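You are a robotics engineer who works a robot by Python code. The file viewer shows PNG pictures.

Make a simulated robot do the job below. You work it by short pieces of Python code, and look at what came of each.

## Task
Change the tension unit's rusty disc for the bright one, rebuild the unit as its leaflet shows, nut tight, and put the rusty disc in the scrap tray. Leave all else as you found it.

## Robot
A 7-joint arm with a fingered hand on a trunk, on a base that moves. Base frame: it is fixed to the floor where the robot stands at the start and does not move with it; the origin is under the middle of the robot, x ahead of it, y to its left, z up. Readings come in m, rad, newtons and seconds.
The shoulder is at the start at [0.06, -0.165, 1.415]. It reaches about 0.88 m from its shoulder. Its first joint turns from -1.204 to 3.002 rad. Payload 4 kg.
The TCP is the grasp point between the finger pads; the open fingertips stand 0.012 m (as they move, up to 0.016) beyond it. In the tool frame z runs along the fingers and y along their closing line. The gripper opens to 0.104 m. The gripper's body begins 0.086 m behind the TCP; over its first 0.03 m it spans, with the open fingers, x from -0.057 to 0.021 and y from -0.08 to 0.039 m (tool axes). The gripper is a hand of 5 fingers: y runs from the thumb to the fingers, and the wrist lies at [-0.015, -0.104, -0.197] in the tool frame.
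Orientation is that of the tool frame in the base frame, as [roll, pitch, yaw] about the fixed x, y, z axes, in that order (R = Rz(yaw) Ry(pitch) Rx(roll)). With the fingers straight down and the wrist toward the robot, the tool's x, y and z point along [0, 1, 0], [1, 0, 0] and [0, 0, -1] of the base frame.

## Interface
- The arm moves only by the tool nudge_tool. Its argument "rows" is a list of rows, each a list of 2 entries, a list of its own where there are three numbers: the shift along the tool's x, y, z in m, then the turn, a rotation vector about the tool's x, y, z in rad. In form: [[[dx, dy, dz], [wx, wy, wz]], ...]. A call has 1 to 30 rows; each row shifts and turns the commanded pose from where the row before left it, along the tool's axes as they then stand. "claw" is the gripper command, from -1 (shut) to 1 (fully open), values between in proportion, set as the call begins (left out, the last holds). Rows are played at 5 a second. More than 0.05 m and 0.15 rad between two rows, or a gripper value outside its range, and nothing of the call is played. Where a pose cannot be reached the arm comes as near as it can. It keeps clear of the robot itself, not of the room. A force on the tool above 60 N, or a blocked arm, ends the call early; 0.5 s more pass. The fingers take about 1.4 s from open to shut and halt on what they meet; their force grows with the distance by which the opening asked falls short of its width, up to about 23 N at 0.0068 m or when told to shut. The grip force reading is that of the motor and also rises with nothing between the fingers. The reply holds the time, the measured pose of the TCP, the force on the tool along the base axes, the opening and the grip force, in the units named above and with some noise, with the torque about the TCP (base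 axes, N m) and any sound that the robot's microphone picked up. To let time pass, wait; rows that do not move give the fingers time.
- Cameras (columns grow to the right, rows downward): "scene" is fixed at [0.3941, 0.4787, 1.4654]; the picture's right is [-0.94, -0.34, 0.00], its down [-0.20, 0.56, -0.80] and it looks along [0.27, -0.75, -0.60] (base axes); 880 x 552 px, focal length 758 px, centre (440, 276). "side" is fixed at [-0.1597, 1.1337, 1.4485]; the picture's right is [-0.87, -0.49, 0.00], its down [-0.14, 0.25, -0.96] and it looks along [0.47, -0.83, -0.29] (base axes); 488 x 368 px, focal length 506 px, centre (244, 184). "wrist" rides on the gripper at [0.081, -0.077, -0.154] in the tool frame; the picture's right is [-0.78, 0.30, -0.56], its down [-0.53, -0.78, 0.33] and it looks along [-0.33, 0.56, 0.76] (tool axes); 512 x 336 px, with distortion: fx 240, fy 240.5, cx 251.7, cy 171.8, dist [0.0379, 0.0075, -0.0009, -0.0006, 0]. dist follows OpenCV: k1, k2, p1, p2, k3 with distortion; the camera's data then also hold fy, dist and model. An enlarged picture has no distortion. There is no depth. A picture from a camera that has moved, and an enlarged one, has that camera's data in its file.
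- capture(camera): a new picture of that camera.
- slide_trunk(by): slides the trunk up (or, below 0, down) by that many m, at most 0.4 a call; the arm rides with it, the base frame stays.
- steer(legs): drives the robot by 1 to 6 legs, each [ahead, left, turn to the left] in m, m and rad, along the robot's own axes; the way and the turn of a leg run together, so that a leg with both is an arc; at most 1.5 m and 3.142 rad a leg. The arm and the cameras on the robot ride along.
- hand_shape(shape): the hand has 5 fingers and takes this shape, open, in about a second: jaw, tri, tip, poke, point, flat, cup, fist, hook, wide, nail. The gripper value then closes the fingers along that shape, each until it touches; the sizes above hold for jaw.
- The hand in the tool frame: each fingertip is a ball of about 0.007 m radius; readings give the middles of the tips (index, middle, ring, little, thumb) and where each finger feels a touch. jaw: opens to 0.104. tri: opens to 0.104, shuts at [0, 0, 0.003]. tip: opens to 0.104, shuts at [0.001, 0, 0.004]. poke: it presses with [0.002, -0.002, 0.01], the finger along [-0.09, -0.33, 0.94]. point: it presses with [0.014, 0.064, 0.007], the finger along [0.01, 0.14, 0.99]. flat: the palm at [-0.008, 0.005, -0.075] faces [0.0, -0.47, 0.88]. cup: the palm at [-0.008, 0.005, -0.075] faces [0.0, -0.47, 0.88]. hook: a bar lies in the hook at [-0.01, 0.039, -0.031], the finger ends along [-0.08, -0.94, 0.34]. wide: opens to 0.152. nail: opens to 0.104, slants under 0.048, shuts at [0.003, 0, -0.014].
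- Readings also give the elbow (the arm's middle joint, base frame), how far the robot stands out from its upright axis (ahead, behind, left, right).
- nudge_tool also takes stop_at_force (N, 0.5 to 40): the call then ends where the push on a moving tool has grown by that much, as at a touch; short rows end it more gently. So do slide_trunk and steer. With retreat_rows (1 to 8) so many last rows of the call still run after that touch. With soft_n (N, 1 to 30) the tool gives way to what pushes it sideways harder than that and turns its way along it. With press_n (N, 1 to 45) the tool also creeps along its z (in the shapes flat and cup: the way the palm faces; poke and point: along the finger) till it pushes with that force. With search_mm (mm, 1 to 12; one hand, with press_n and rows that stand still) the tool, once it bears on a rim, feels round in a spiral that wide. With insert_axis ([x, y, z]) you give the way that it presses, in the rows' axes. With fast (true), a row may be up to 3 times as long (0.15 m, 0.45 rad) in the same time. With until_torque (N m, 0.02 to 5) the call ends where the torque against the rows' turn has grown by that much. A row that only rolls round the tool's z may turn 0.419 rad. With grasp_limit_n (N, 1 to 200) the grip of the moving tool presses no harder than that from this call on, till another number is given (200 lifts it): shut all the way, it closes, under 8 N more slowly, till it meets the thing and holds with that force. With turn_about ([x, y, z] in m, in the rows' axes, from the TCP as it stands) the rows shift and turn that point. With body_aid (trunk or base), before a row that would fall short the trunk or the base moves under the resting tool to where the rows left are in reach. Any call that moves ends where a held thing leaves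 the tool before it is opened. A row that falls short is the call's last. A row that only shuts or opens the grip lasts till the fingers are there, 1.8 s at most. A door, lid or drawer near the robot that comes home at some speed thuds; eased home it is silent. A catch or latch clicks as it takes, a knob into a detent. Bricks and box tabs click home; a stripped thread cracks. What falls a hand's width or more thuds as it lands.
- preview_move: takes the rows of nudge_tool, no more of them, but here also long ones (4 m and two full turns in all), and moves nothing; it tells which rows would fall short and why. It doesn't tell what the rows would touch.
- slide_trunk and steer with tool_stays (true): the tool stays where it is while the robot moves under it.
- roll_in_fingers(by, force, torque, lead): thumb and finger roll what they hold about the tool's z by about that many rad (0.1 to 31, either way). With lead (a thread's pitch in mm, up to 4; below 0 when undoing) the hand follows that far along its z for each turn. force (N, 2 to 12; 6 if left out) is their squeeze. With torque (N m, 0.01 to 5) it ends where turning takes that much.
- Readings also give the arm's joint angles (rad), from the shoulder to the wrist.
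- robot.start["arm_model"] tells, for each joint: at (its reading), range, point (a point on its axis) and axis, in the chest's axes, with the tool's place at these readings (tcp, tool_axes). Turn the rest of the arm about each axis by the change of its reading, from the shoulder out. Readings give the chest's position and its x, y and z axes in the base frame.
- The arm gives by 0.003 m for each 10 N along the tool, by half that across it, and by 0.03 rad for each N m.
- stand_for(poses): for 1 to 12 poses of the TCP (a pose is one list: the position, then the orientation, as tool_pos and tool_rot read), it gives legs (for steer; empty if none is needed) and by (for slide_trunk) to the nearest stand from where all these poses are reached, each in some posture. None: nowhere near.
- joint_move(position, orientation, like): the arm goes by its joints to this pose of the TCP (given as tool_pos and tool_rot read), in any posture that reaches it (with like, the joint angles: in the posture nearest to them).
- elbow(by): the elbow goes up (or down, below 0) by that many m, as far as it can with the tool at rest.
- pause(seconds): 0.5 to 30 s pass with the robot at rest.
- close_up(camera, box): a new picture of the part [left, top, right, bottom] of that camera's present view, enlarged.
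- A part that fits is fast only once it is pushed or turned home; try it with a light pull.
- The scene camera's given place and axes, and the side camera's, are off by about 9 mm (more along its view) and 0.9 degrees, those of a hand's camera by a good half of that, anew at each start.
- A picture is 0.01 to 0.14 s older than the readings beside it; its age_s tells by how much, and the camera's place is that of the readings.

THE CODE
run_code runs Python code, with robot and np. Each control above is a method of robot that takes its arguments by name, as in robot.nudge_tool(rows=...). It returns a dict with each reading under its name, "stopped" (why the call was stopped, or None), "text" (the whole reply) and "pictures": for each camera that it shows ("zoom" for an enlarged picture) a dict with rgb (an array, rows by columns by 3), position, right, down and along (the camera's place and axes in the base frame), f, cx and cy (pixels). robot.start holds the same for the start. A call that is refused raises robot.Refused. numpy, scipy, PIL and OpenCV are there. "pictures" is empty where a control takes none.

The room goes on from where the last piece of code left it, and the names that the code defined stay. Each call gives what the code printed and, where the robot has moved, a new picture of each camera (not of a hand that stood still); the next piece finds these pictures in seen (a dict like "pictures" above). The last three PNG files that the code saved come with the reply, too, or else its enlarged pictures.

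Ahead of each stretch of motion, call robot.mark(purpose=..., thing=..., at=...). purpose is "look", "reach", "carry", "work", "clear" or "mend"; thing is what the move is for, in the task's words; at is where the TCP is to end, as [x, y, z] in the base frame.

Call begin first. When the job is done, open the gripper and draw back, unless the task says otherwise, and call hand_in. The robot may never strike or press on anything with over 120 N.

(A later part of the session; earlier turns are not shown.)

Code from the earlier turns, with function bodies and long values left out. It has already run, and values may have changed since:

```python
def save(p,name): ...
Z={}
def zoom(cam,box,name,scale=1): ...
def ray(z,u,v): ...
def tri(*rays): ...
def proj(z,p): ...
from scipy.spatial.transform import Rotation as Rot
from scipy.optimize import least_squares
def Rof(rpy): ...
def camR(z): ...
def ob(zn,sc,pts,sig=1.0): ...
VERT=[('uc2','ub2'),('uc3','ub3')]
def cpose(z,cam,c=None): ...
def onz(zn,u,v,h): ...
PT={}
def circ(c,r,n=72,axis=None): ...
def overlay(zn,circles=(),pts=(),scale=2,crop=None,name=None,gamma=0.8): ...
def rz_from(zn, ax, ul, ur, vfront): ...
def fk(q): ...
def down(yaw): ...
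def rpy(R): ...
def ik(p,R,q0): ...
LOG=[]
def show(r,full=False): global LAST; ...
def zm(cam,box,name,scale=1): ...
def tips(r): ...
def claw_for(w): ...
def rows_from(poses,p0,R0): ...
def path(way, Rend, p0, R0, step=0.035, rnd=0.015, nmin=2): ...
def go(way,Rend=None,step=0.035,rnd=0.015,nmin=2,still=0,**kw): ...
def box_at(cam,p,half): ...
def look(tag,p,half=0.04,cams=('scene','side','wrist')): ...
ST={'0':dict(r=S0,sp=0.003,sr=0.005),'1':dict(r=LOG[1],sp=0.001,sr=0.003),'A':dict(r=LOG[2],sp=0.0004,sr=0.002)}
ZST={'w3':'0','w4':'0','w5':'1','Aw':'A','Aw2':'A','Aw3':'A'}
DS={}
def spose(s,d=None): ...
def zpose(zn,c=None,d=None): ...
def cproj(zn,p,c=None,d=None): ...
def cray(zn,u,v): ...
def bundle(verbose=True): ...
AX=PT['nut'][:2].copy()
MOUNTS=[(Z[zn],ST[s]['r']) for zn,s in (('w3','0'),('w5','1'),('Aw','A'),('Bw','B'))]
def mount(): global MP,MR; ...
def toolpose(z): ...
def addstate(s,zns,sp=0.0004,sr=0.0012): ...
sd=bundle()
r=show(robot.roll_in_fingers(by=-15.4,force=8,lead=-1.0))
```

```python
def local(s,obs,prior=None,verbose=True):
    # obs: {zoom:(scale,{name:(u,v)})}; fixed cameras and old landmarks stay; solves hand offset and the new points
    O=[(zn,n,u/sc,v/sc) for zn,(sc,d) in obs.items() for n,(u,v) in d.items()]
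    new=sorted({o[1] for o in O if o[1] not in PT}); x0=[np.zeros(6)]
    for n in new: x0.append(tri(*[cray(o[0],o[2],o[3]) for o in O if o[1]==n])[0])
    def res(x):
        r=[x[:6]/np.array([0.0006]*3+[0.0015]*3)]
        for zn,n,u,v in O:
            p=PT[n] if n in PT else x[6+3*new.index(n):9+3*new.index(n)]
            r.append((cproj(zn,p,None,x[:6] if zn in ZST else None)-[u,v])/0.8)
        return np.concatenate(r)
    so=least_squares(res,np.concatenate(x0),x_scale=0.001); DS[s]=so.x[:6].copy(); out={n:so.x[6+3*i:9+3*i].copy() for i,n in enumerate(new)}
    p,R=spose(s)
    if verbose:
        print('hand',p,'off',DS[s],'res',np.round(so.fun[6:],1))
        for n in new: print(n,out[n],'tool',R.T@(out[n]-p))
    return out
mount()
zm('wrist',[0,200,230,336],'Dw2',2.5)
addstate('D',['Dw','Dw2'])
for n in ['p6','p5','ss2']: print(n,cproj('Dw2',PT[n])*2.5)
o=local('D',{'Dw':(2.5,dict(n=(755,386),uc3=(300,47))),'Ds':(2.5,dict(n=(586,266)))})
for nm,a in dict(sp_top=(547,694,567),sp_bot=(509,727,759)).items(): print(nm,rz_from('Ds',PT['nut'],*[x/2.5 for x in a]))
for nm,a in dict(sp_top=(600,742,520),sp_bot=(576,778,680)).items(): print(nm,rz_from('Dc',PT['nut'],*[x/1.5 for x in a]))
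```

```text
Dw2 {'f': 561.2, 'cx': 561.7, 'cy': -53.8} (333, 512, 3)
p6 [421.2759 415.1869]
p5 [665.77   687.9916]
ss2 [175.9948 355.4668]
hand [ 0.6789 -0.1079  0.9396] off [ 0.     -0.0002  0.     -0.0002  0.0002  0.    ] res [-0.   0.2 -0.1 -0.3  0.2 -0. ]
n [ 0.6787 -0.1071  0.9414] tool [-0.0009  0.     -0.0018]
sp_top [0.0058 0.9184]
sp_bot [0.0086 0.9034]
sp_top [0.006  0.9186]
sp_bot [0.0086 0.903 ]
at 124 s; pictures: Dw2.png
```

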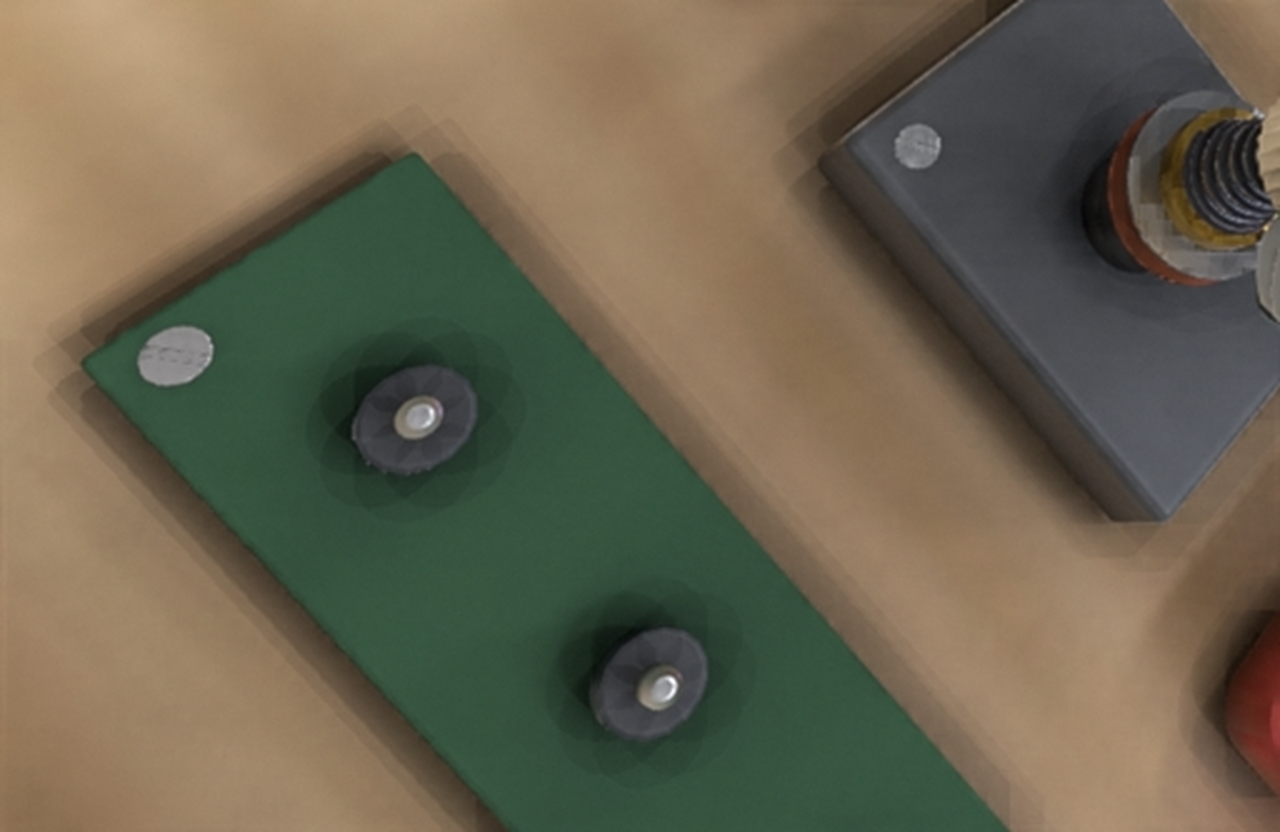

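```python
RD=down(-0.2)
p0,R0_=np.array(LAST['tool_pos']),Rof(LAST['tool_rot'])
p0=(p0+spose('D')[0])/2
NUT=np.array([-0.0009,0,-0.0018])
tgt=np.array([*PT['p3'][:2],0.892])-(RD@NUT)*[1,1,0]
n=29
pp=path([[p0[0],p0[1],0.965],[tgt[0],tgt[1],0.945],tgt],RD,p0,R0_,step=0.001,rnd=0.02); P=np.array([p0]+[a for a,b in pp]); s=np.r_[0,np.cumsum(np.linalg.norm(np.diff(P,axis=0),axis=1))]
yaw0=LAST['tool_rot'][2]+2*np.pi; yaw1=np.pi/2-0.2
tilt0=Rot.from_matrix(R0_@Rof([np.pi,0,yaw0]).T).as_rotvec()
w=np.array([0.2,0.5,0.8]+[1]*22+[0.8,0.6,0.4,0.2]); u=np.cumsum(w)/w.sum()
v=np.array([0.5,0.7,0.7,0.6]+[0.4]*8+[0.6,0.9,1.2,1.5,1.8,2,2,2,2,2,2,1.8,1.6,1.3,1,0.7,0.3]); v=np.cumsum(v)/v.sum()
poses=[(np.array([np.interp(v[i]*s[-1],s,P[:,k]) for k in range(3)]),Rot.from_rotvec(tilt0*(1-u[i])).as_matrix()@Rof([np.pi,0,yaw0+(yaw1-yaw0)*u[i]])) for i in range(n)]
rows=rows_from(poses,p0,R0_); print(max(np.linalg.norm(r_[1]) for r_ in rows),max(np.linalg.norm(r_[0]) for r_ in rows))
pv=robot.preview_move(rows=rows); print(pv['text'])
if 'every row is in reach' in pv['text']:
    robot.mark(purpose='carry',thing="tension unit's nut",at=tgt.tolist())
    r=show(robot.nudge_tool(rows=rows)); CMD=[poses[-1][0],poses[-1][1]]; print(CMD[0],rpy(CMD[1]))
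    look('E',[*PT['p3'][:2],0.88],0.032)
```

```text
0.13817927985653988 0.012887188124283125
every row is in reach
fingertips at the last pose, as now bent (base frame): [[0.798, -0.037, 0.887], [0.779, -0.042, 0.951], [0.774, -0.058, 0.958], [0.77, -0.069, 0.963], [0.766, -0.032, 0.889]]
time_s: 130.2
tool_pos: [0.7817, -0.0351, 0.892]
tool_rot: [3.14, 0.003, 1.367]
force: [0.0, 0.0, 0.3]
torque: [0.01, 0.02, 0.02]
opening: 0.013
grasp_force: 23.1
shape: tip
fingertips: [[0.0008, 0.0139, 0.0032], [-0.0077, -0.0021, -0.0595], [-0.0245, -0.0042, -0.0655], [-0.0373, -0.0065, -0.0711], [0.0002, -0.0154, 0.0029]]
touch: [[0.0008, 0.0108, 0.004], -, -, -, [0.001, -0.0118, 0.0033]]
joint angles: [0.49, 0.419, -0.833, 1.375, 0.096, -1.059, 0.995]
elbow: [0.41, -0.1998, 1.1357]
joints allow a turn about the tool's z of: [1.745, -1.92]
trunk travel left (down, up): [-0.908, 0.002]
robot x, y, heading: [0.1906, 0.0865, -0.006]
stands out: [0.634, 0.24, 0.24, 0.373]
chest position: [0.1937, 0.0879, 1.4121]
chest axes: [[1.0, -0.0041, -0.0023], [0.0041, 1.0, 0.0021], [0.0023, -0.0021, 1.0]]
[ 0.7847 -0.0346  0.892 ] [3.141592653589793, 0.0, 1.3707963267948964]
Ec {'f': 7204.5, 'cx': 2195.8, 'cy': -677.4} (552, 880, 3)
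Es {'f': 8088.6, 'cx': 1424.8, 'cy': -372.0} (368, 488, 3)
Ew {'f': 1027.2, 'cx': 312.4, 'cy': -28.8} (333, 512, 3)
at 130 s; pictures: scene, wrist, side, Ec.png, Es.png, Ew.png
```

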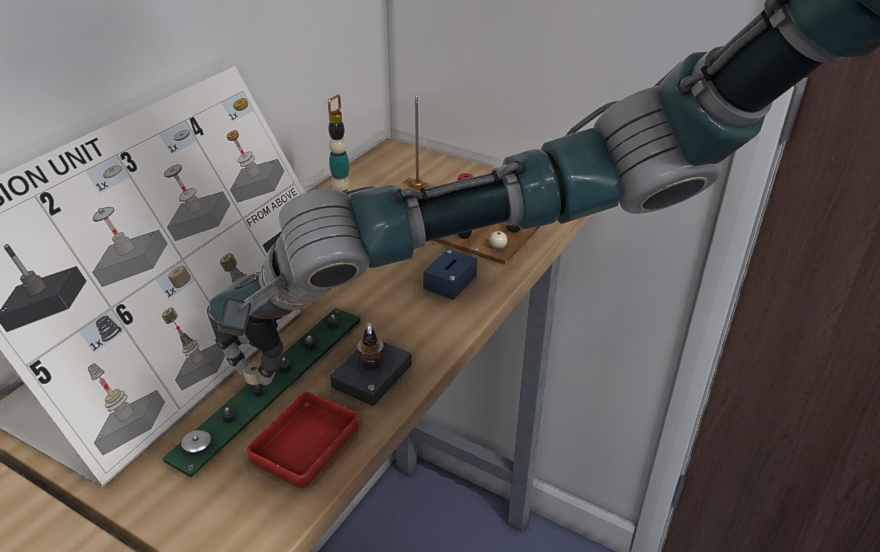

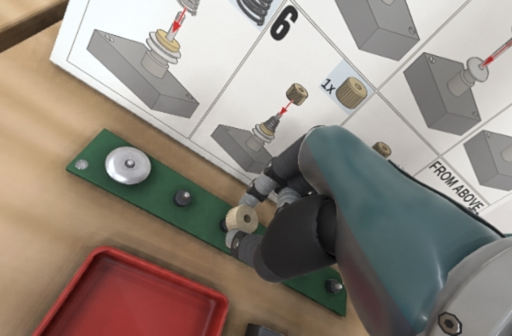

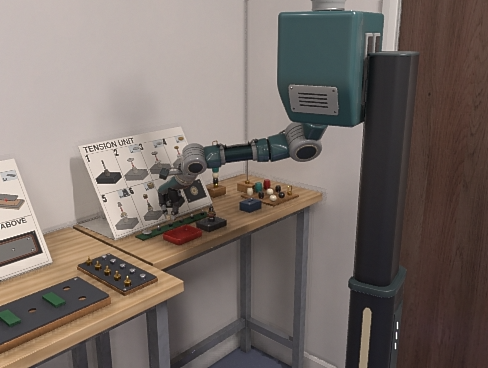

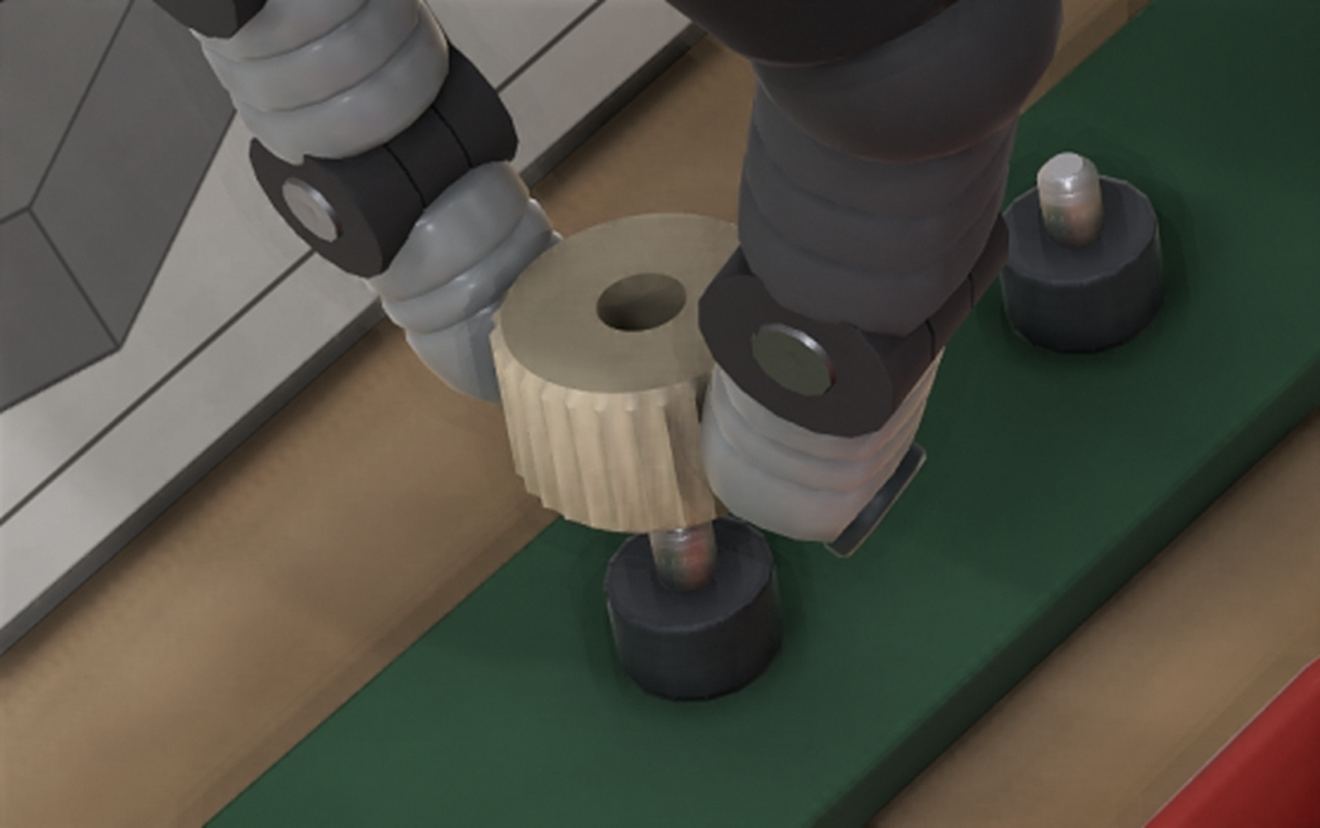

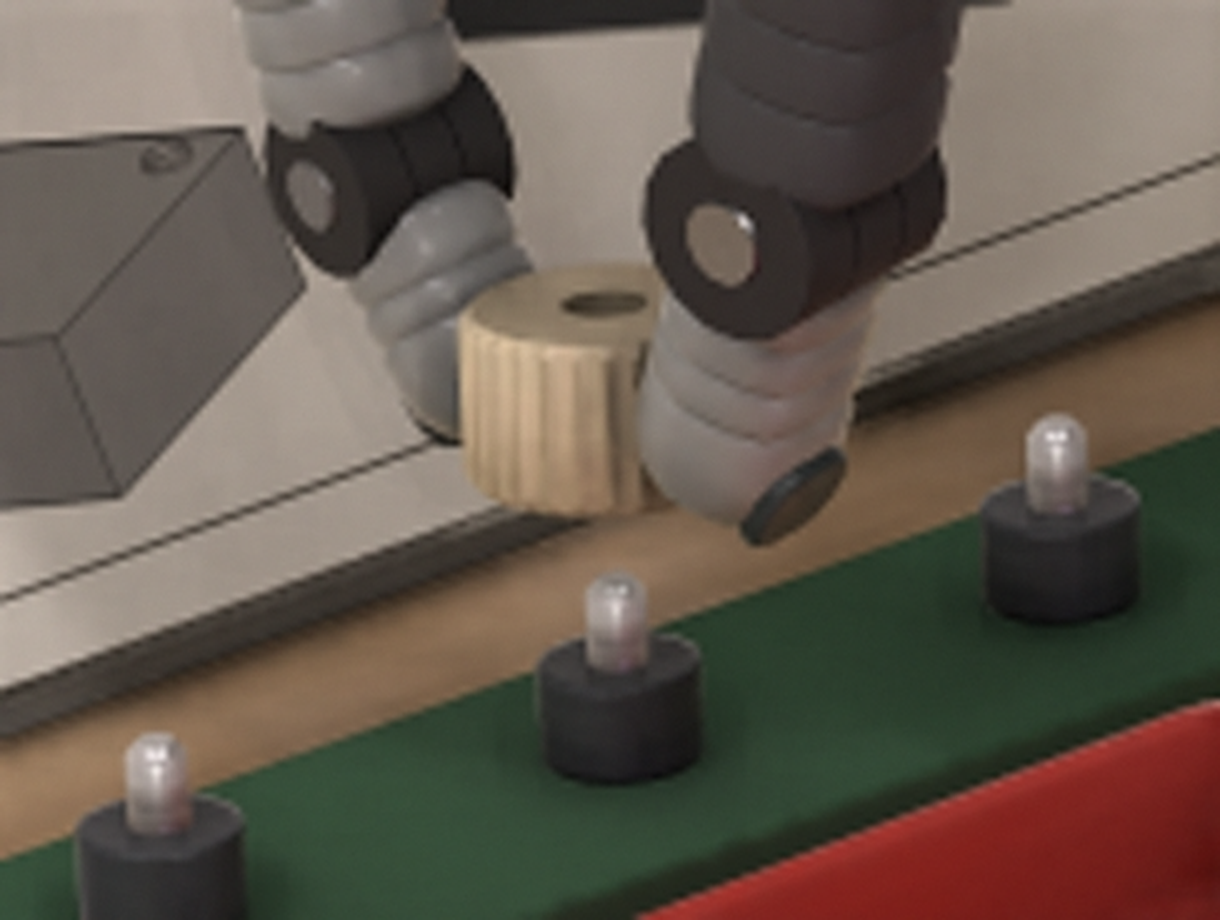

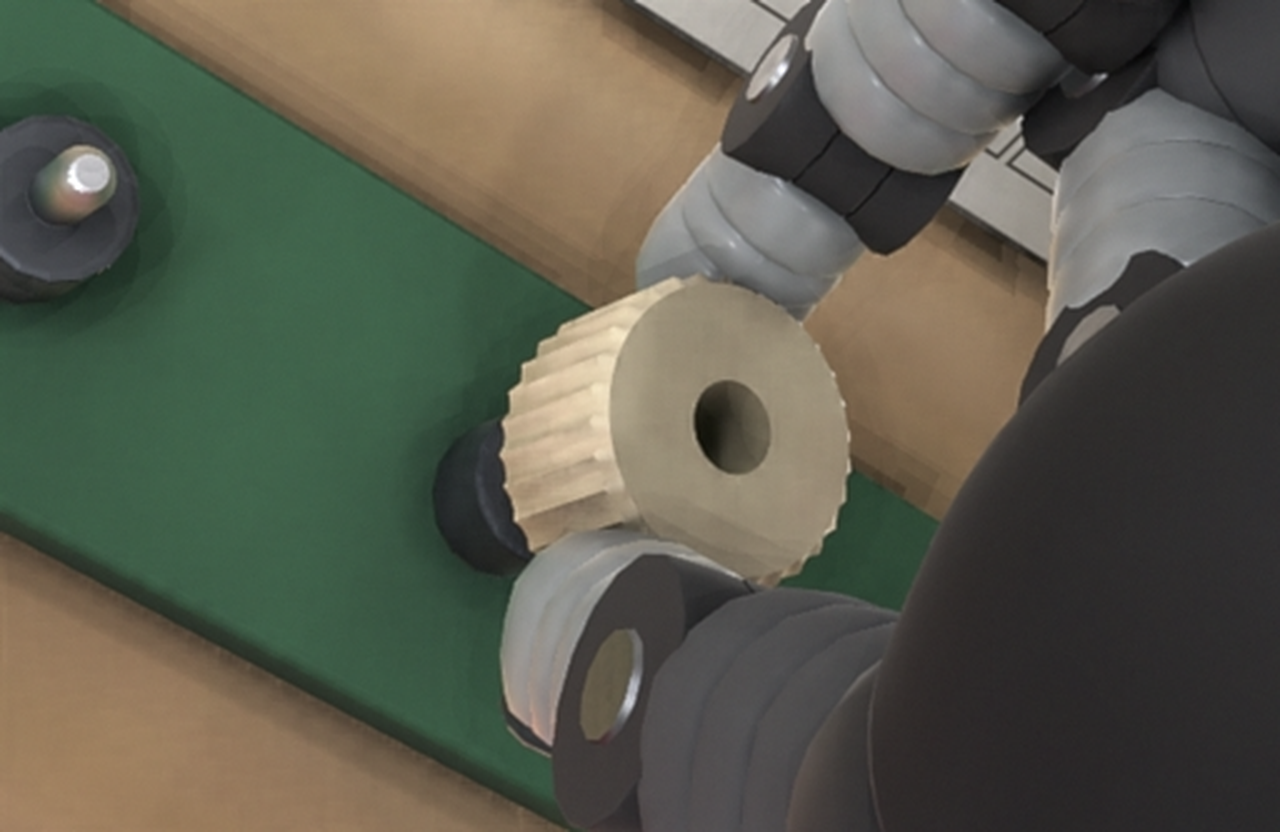

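```python
zm('wrist',[60,125,210,225],'Ew2',2.5)
addstate('E',['Ew','Ew2']); MOUNTS.append((Z['Ew'],LOG[-1]))
for zn,sc in (('Ec',1.5),('Es',2.5),('Ew',2.5),('Ew2',2.5)):
    print(zn,{n:np.round(cproj(zn,PT[n])*sc).tolist() for n in ['p1','p2','p3','p4','ss1']})
o=local('E',{'Ec':(1.5,dict(n=(641,301))),'Es':(2.5,dict(n=(604,303))),'Ew':(2.5,dict(n=(732,426),p2=(89,172)))})
print(o['n']-PT['p3'])
```

```text
Ew2 {'f': 803.2, 'cx': 637.8, 'cy': 155.6} (333, 512, 3)
Ec {'p1': [-196.0, 1277.0], 'p2': [258.0, 877.0], 'p3': [677.0, 508.0], 'p4': [1066.0, 166.0], 'ss1': [-279.0, 1707.0]}
Es {'p1': [-324.0, 912.0], 'p2': [155.0, 742.0], 'p3': [615.0, 580.0], 'p4': [1056.0, 424.0], 'ss1': [-465.0, 1226.0]}
Ew {'p1': [-522.0, -184.0], 'p2': [72.0, 166.0], 'p3': [575.0, 462.0], 'p4': [1007.0, 717.0], 'ss1': [-1018.0, -161.0]}
Ew2 {'p1': [576.0, 302.0], 'p2': [1040.0, 575.0], 'p3': [1433.0, 807.0], 'p4': [1771.0, 1006.0], 'ss1': [187.0, 319.0]}
hand [ 0.783  -0.0337  0.8918] off [ 0.0001  0.0012 -0.0003  0.      0.0001  0.0002] res [ 0.4  0.1 -0.4 -0.1  0.1 -0.2 -0.6  0. ]
n [ 0.7827 -0.0334  0.8943] tool [ 0.0002 -0.0003 -0.0025]
[-0.0019  0.0021  0.0243]
at 130 s; pictures: Ew2.png
```

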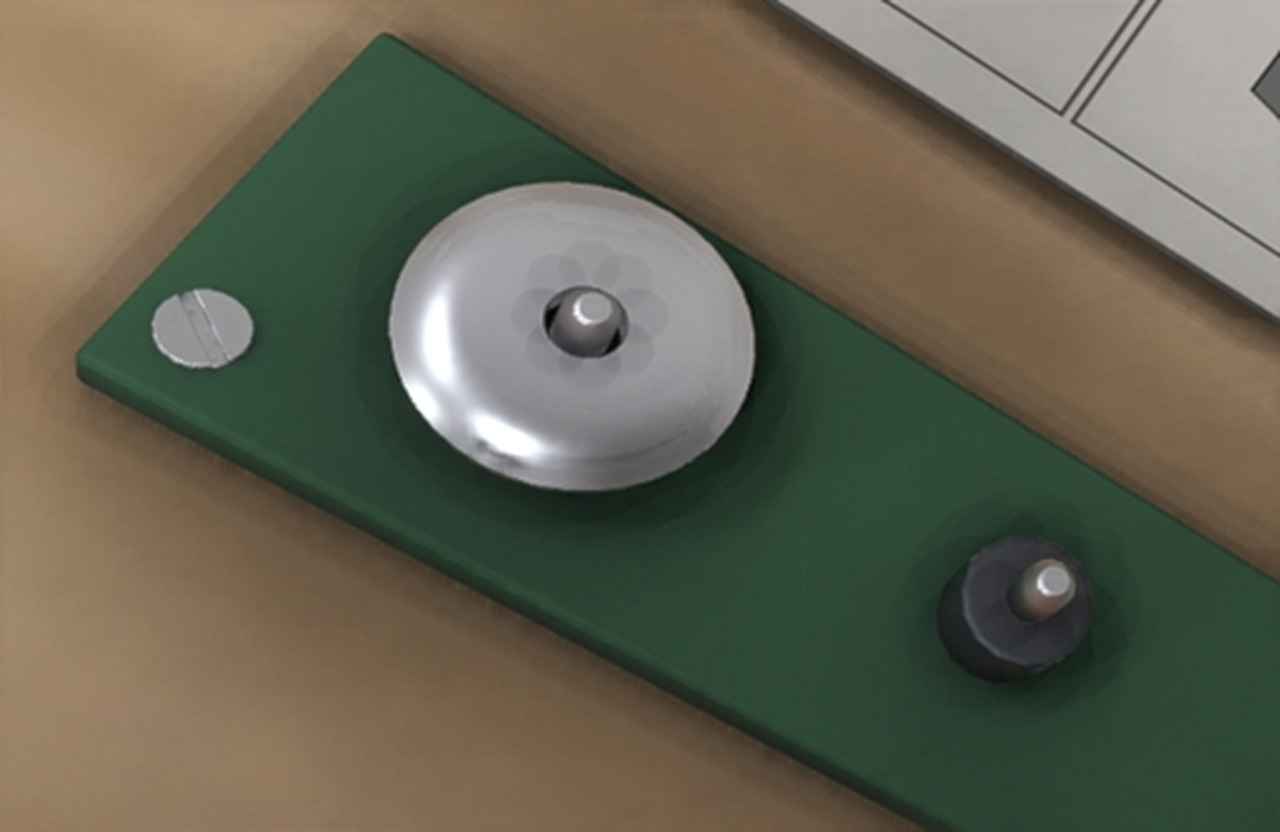

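```python
ob('Ew2',2.5,dict(p1=(592,307),p2=(1052,578),ss1=(202,328)),0.8)
ob('Ew',2.5,dict(nE=(732,426),p2=(89,172),Ehi=(773,67),Eht=(608,686)),0.8)
ob('Ec',1.5,dict(nE=(641,301),p4=(1067,164),Ehi=(309,210),Eht=(791,361)),1.2)
ob('Es',2.5,dict(nE=(604,303),p2=(156,740),p3=(616,579),p4=(1057,422),Ehi=(309,198),Eht=(721,245)),1.0)
ob('Dw2',2.5,dict(p6=(419,416),p5=(662,687),ss2=(175,356)),0.8)
ob('Dw',2.5,dict(nD=(755,386)),0.8);ob('Ds',2.5,dict(nD=(586,266),p6=(253,712)),1.2)
sd=bundle()
p,R=spose('E'); print(p,PT['nE'],R.T@(PT['nE']-p),PT['nE']-PT['p3'])
for n in ['nut','p1','p3','p4','p5','p6']: print(n,PT[n],sd[n])
def nutc(t): return [(t,0.0106),(t-[0,0,0.0008],0.0114),(t-[0,0,0.0138],0.0114)]
overlay('Ec',nutc(PT['nE']),scale=2,crop=(250,100,650,480));overlay('Es',nutc(PT['nE']),scale=4,crop=(150,80,350,330));overlay('Ew',nutc(PT['nE']),scale=4,crop=(160,90,360,260));
```

```text
cost 37.11052749807907 501
{'scene': array([-0.0004,  0.0008,  0.0061,  0.0144,  0.0107,  0.0007]), 'side': array([-0.002 ,  0.0019, -0.0015, -0.0019, -0.0056,  0.0001]), 'wrist': array([ 0.0035, -0.0007,  0.0014,  0.0033,  0.0059,  0.0006])}
{'0': array([ 0.0018, -0.0008, -0.0008,  0.0008, -0.0004,  0.0002]), '1': array([-0.    ,  0.0006, -0.0002,  0.0018,  0.0001,  0.0005]), 'A': array([ 0.0002, -0.    , -0.0005, -0.0003, -0.0002, -0.0003]), 'B': array([-0.0005, -0.0008,  0.0003,  0.0001, -0.0001,  0.    ]), 'C': array([ 0.0006,  0.0006,  0.0003, -0.0001, -0.0002,  0.0002]), 'D': array([-0.0001, -0.    ,  0.0001, -0.0001, -0.0001,  0.    ]), 'E': array([ 0.0001,  0.0007, -0.0001, -0.0001,  0.0002,  0.0001])}
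  big ('c2', 'uc2') [-1.1766  1.6179]
[ 0.7829 -0.0342  0.8919] [ 0.7827 -0.034   0.8944] [ 0.0002 -0.0003 -0.0024] [-0.0018  0.0021  0.0241]
nut [ 0.6773 -0.1085  0.9323] [0.0003 0.0003 0.0004]
p1 [0.8034 0.0539 0.8703] [0.0005 0.0006 0.0005]
p3 [ 0.7845 -0.0361  0.8703] [0.0003 0.0004 0.0005]
p4 [ 0.775  -0.0811  0.8703] [0.0003 0.0004 0.0005]
p5 [ 0.7656 -0.1261  0.8703] [0.0003 0.0003 0.0005]
p6 [ 0.7561 -0.1712  0.8703] [0.0003 0.0003 0.0005]
at 130 s; pictures: ov_Ec.png, ov_Es.png, ov_Ew.png
```

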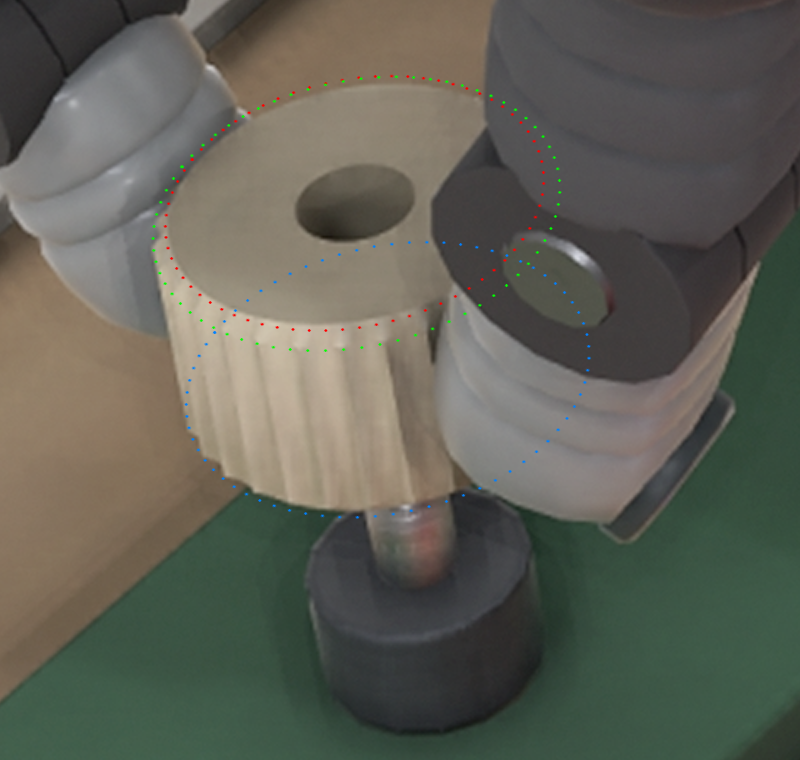

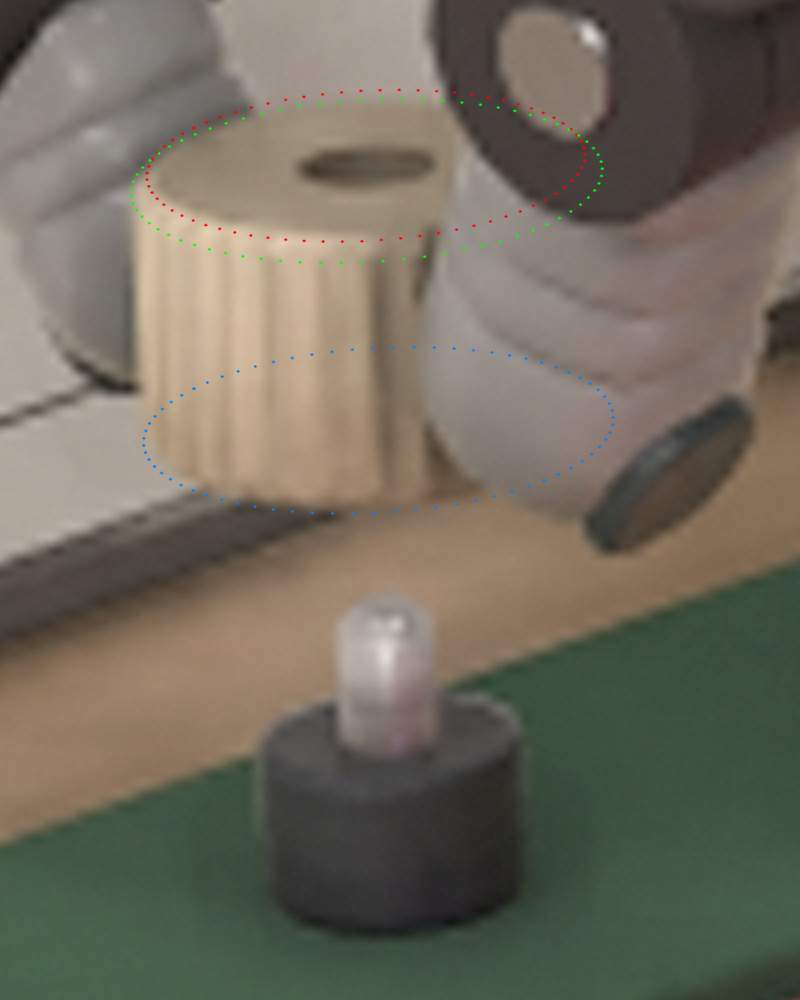

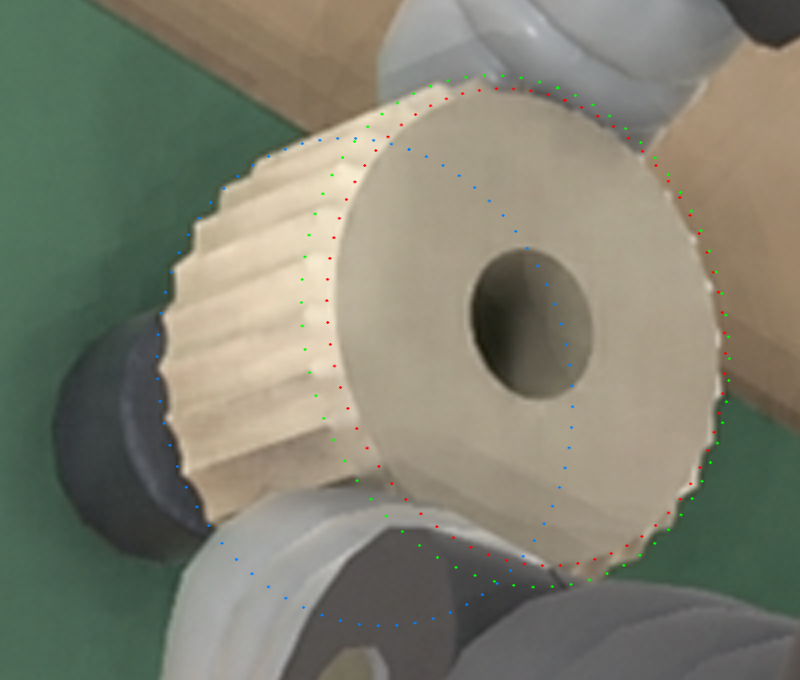

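```python
def cur(r=None):
    r=LAST if r is None else r
    p,R=np.array(r['tool_pos']),Rof(r['tool_rot'])
    w=robot.capture(camera='wrist')['pictures']['wrist']; p2,R2=toolpose(w)
    return (p+p2)/2, Rot.from_matrix([R,R2]).mean().as_matrix()
def rel(steps,**kw):
    # steps: base-frame displacements, no turn
    R=Rof(LAST['tool_rot']); rows=[[[float(x) for x in R.T@np.array(s,float)],[0,0,0]] for s in steps]
    r=show(robot.nudge_tool(rows=rows,**kw)); print('stopped:',r['stopped']); return r
robot.mark(purpose='carry',thing="tension unit's nut",at=[0.7847,-0.0366,0.875])
r=rel([[0.0012,-0.0016,-0.003],[0.0006,-0.0008,-0.004],[0,0,-0.003],[0,0,-0.0025],[0,0,-0.002],[0,0,-0.0015],[0,0,-0.001]],stop_at_force=4)
look('F',[*PT['p3'][:2],0.872],0.032)
```

```text
time_s: 132.0
tool_pos: [0.7843, -0.0353, 0.8767]
tool_rot: [3.141, 0.005, 1.367]
force: [-0.4, -1.8, 0.6]
torque: [-0.02, -0.01, -0.02]
opening: 0.0131
grasp_force: 22.9
shape: tip
fingertips: [[0.0008, 0.0139, 0.0032], [-0.0077, -0.0021, -0.0595], [-0.0245, -0.0042, -0.0655], [-0.0373, -0.0065, -0.0711], [0.0031, -0.016, 0.0029]]
touch: [[0.0015, 0.0097, 0.0038], -, -, -, [0.0031, -0.0122, 0.0027]]
joint angles: [0.489, 0.4, -0.836, 1.312, 0.08, -1.012, 0.998]
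elbow: [0.4107, -0.1936, 1.1373]
joints allow a turn about the tool's z of: [1.571, -1.92]
trunk travel left (down, up): [-0.908, 0.002]
robot x, y, heading: [0.1907, 0.0865, -0.006]
stands out: [0.636, 0.24, 0.24, 0.367]
chest position: [0.1937, 0.0874, 1.4121]
chest axes: [[1.0, -0.0043, -0.0023], [0.0043, 1.0, 0.0024], [0.0023, -0.0024, 1.0]]
stopped: None
Fc {'f': 7229.4, 'cx': 2192.3, 'cy': -732.2} (552, 880, 3)
Fs {'f': 8088.6, 'cx': 1423.2, 'cy': -411.2} (368, 488, 3)
Fw {'f': 990.1, 'cx': 291.4, 'cy': -28.5} (333, 512, 3)
at 132 s; pictures: scene, wrist, side, Fc.png, Fs.png, Fw.png
```

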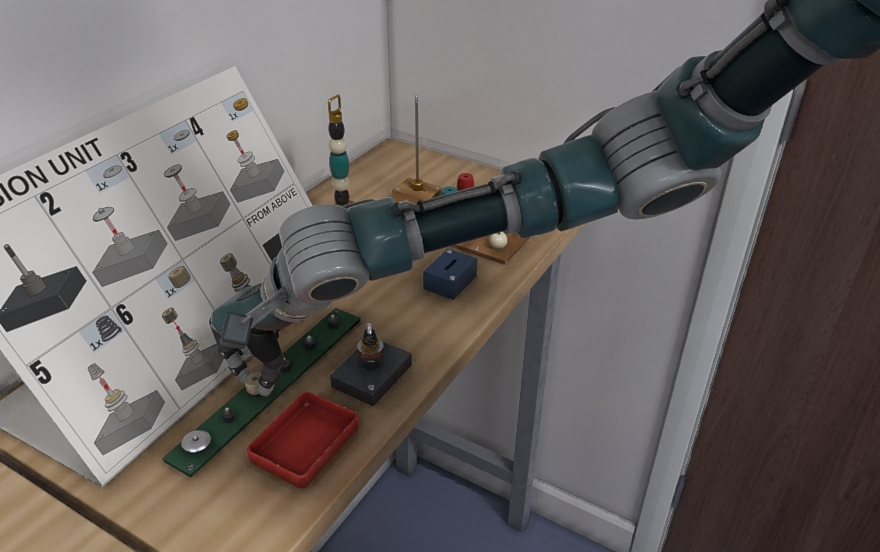

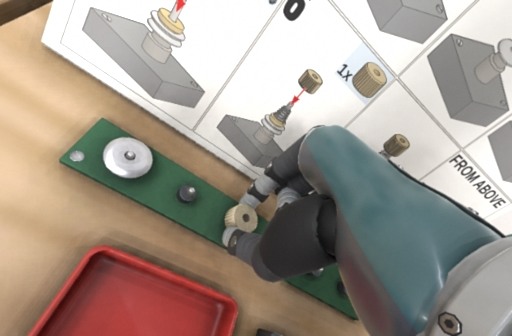

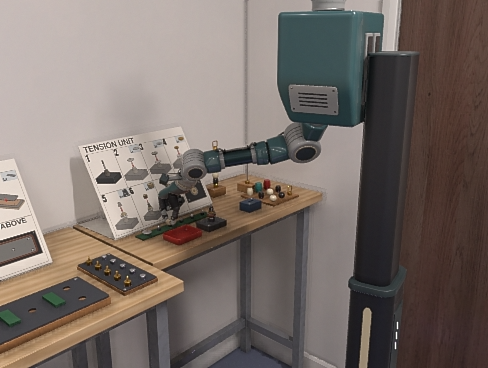

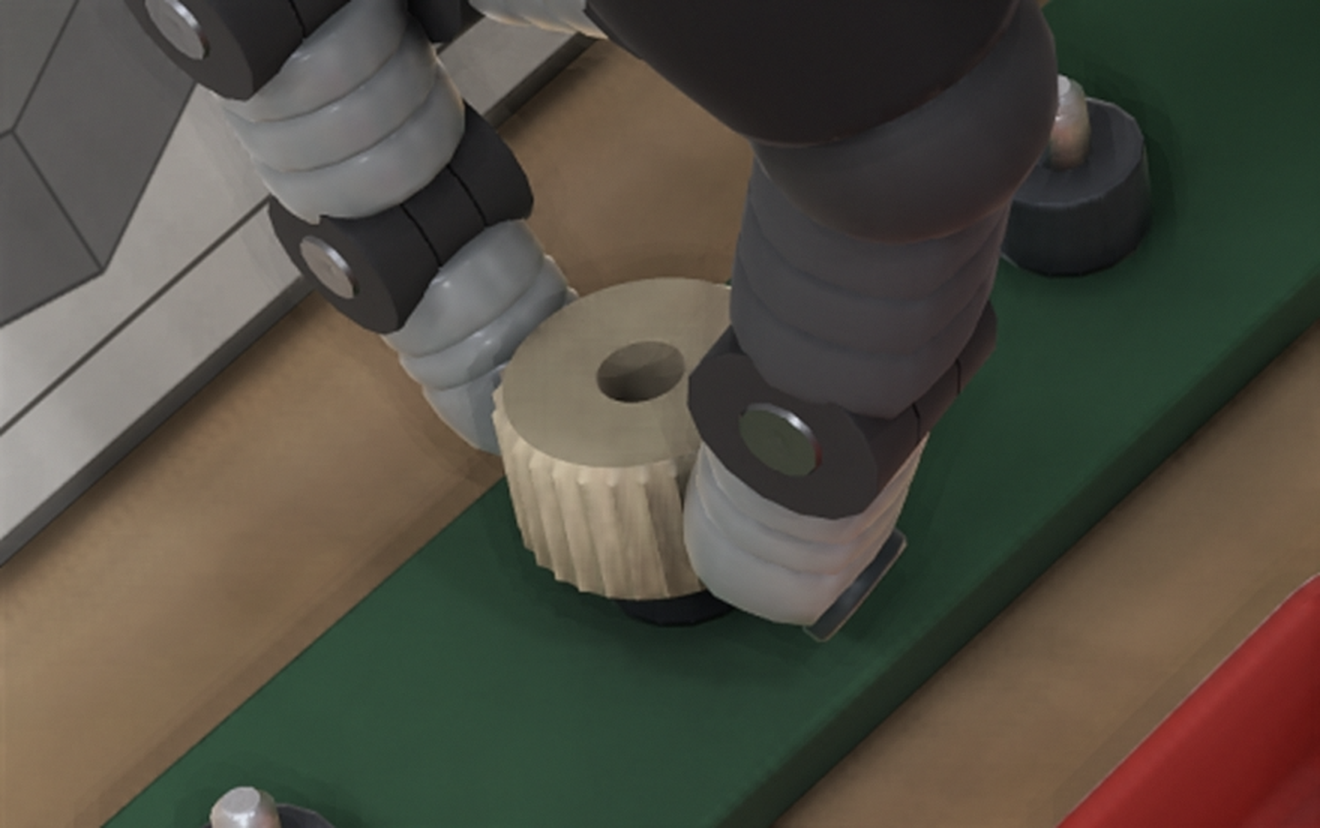

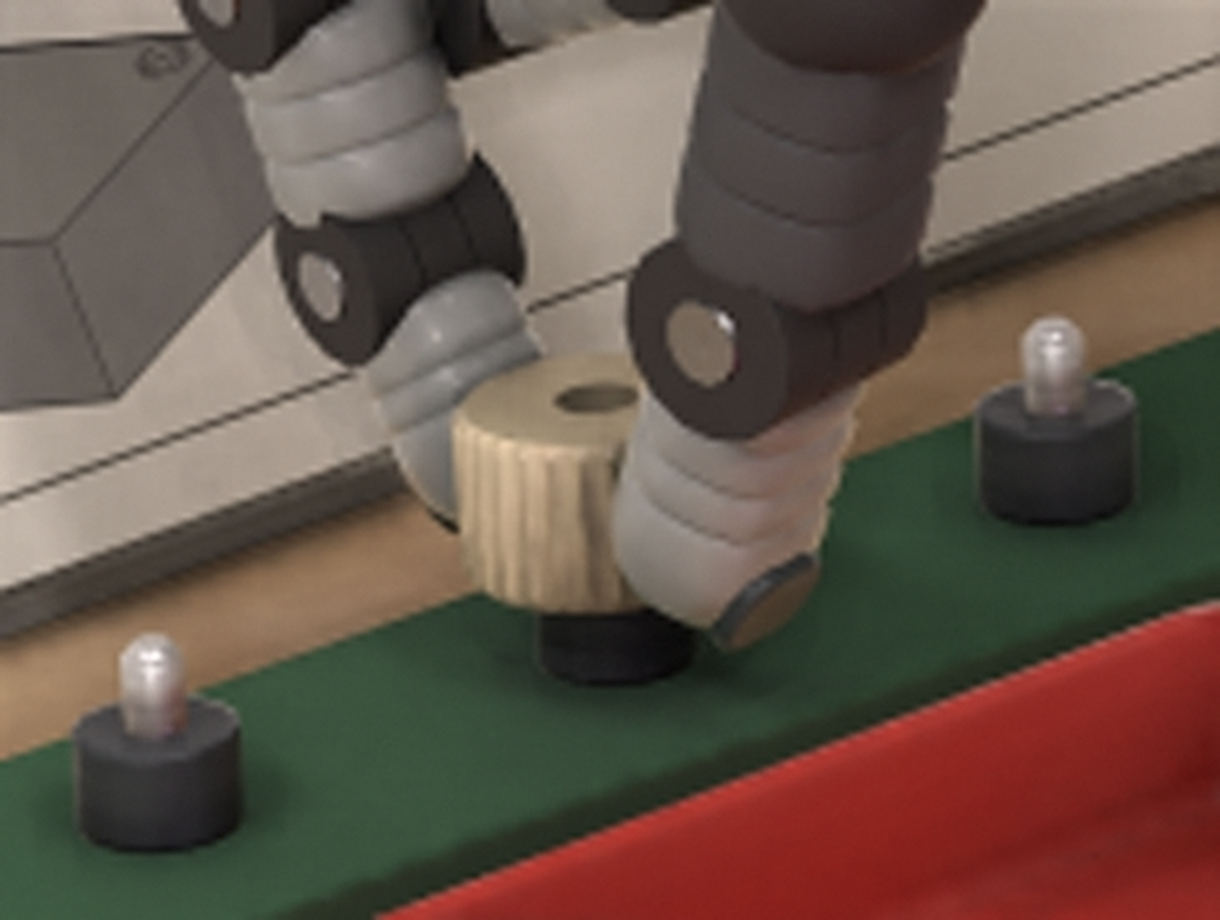

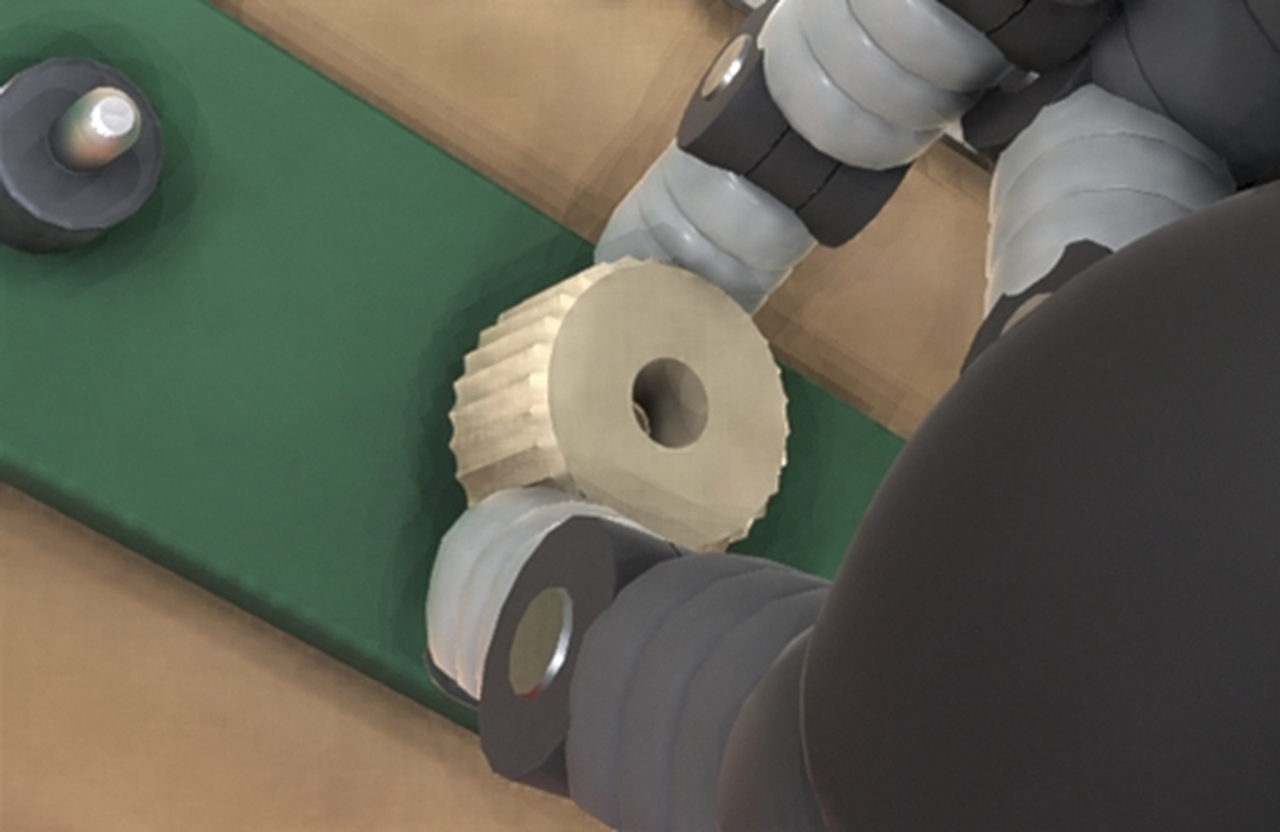

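```python
addstate('F',['Fw'])
o=local('F',{'Fc':(1.5,dict(n=(640,371))),'Fs':(2.5,dict(n=(598,398))),'Fw':(2.5,dict(n=(670,402),p2=(114,114)))})
print(o['n']-PT['p3'])
for nm,a in dict(pb_top=(976,1138,434),pb_bot=(979,1136,524)).items(): print(nm,rz_from('Fs',PT['p4'],*[x/2.5 for x in a]))
for nm,a in dict(pb_top=(1000,1158,281),pb_bot=(1003,1165,353),pin=(1040,1101,247)).items(): print(nm,rz_from('Ec',PT['p4'],*[x/1.5 for x in a]))
```

```text
hand [ 0.7848 -0.0365  0.8746] off [-0.      0.0008 -0.0002 -0.0001  0.      0.0002] res [ 0.5  0.1 -0.7 -0.1  0.2 -0.1 -0.5  0. ]
n [ 0.7845 -0.0348  0.8776] tool [ 0.0015 -0.0006 -0.0031]
[0.0001 0.0012 0.0074]
pb_top [0.0065 0.8634]
pb_bot [0.0063 0.8556]
pb_top [0.0063 0.8635]
pb_bot [0.0065 0.8557]
pin [0.0024 0.8636]
at 132 s; pictures: none, as the robot has not moved
```

```python
AX=PT['nut'][:2].copy()
PC=np.array([0.0003,-0.0003,0])
def trip(start,way,Rend,pre=0,step=0.03,rnd=0.015,still=0,**kw):
    p0,R0=start; poses=[(p0,R0)]*pre+path(way,Rend,p0,R0,step,rnd); poses+=[poses[-1]]*still
    r=show(robot.nudge_tool(rows=rows_from(poses,p0,R0),**kw)); print('aim',poses[-1][0],'stopped',r['stopped']); return r
st=spose('F'); p=st[0]
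robot.mark(purpose='clear',thing="tension unit's nut",at=[float(p[0]),float(p[1]),float(p[2])])
r=robot.nudge_tool(rows=[[[0,0,0],[0,0,0]]],claw=claw_for(0.033)); print(r['opening'],r['fingertips'],r['tool_pos'])
tgt=np.array([*AX,0.9155])-RD@PC
robot.mark(purpose='reach',thing="tension unit's spring",at=tgt.tolist())
r=trip(st,[[p[0],p[1],0.925],[tgt[0]+0.01,tgt[1]+0.007,0.958],[tgt[0],tgt[1],0.945],tgt],RD,rnd=[0.03,0.01,0.008])
look('G',[*AX,0.912],0.032)
```

```text
0.0343 [[-0.0007, 0.0239, 0.0044], [-0.0082, -0.0038, -0.0485], [-0.0254, -0.0075, -0.0569], [-0.0368, -0.0078, -0.0629], [0.0014, -0.0243, 0.0033]] [0.7849, -0.0352, 0.8753]
time_s: 136.3
tool_pos: [0.6776, -0.1098, 0.9139]
tool_rot: [3.139, 0.004, 1.376]
force: [0.3, -0.2, 0.2]
torque: [0.02, 0.01, 0.0]
opening: 0.0343
grasp_force: 0.1
shape: tip
fingertips: [[0.0008, 0.024, 0.0045], [-0.0092, -0.0037, -0.0481], [-0.0249, -0.0068, -0.0552], [-0.0362, -0.0074, -0.0621], [-0.0003, -0.024, 0.0037]]
joint angles: [0.22, 0.744, -0.745, 1.81, 0.126, -1.093, 1.065]
elbow: [0.3224, -0.2964, 1.1655]
joints allow a turn about the tool's z of: [3.316, -3.84]
trunk travel left (down, up): [-0.908, 0.002]
robot x, y, heading: [0.1906, 0.0865, -0.006]
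stands out: [0.537, 0.24, 0.24, 0.469]
chest position: [0.194, 0.0867, 1.4138]
chest axes: [[1.0, -0.0041, -0.0016], [0.0041, 1.0, 0.0028], [0.0016, -0.0028, 1.0]]
aim [ 0.6775 -0.1088  0.9155] stopped None
Gc {'f': 7279.7, 'cx': 1114.9, 'cy': -290.9} (552, 880, 3)
Gs {'f': 8088.6, 'cx': 768.0, 'cy': -202.4} (368, 488, 3)
Gw {'f': 973.5, 'cx': 292.5, 'cy': -22.1} (333, 512, 3)
at 136 s; pictures: scene, wrist, side, Gc.png, Gs.png, Gw.png
```

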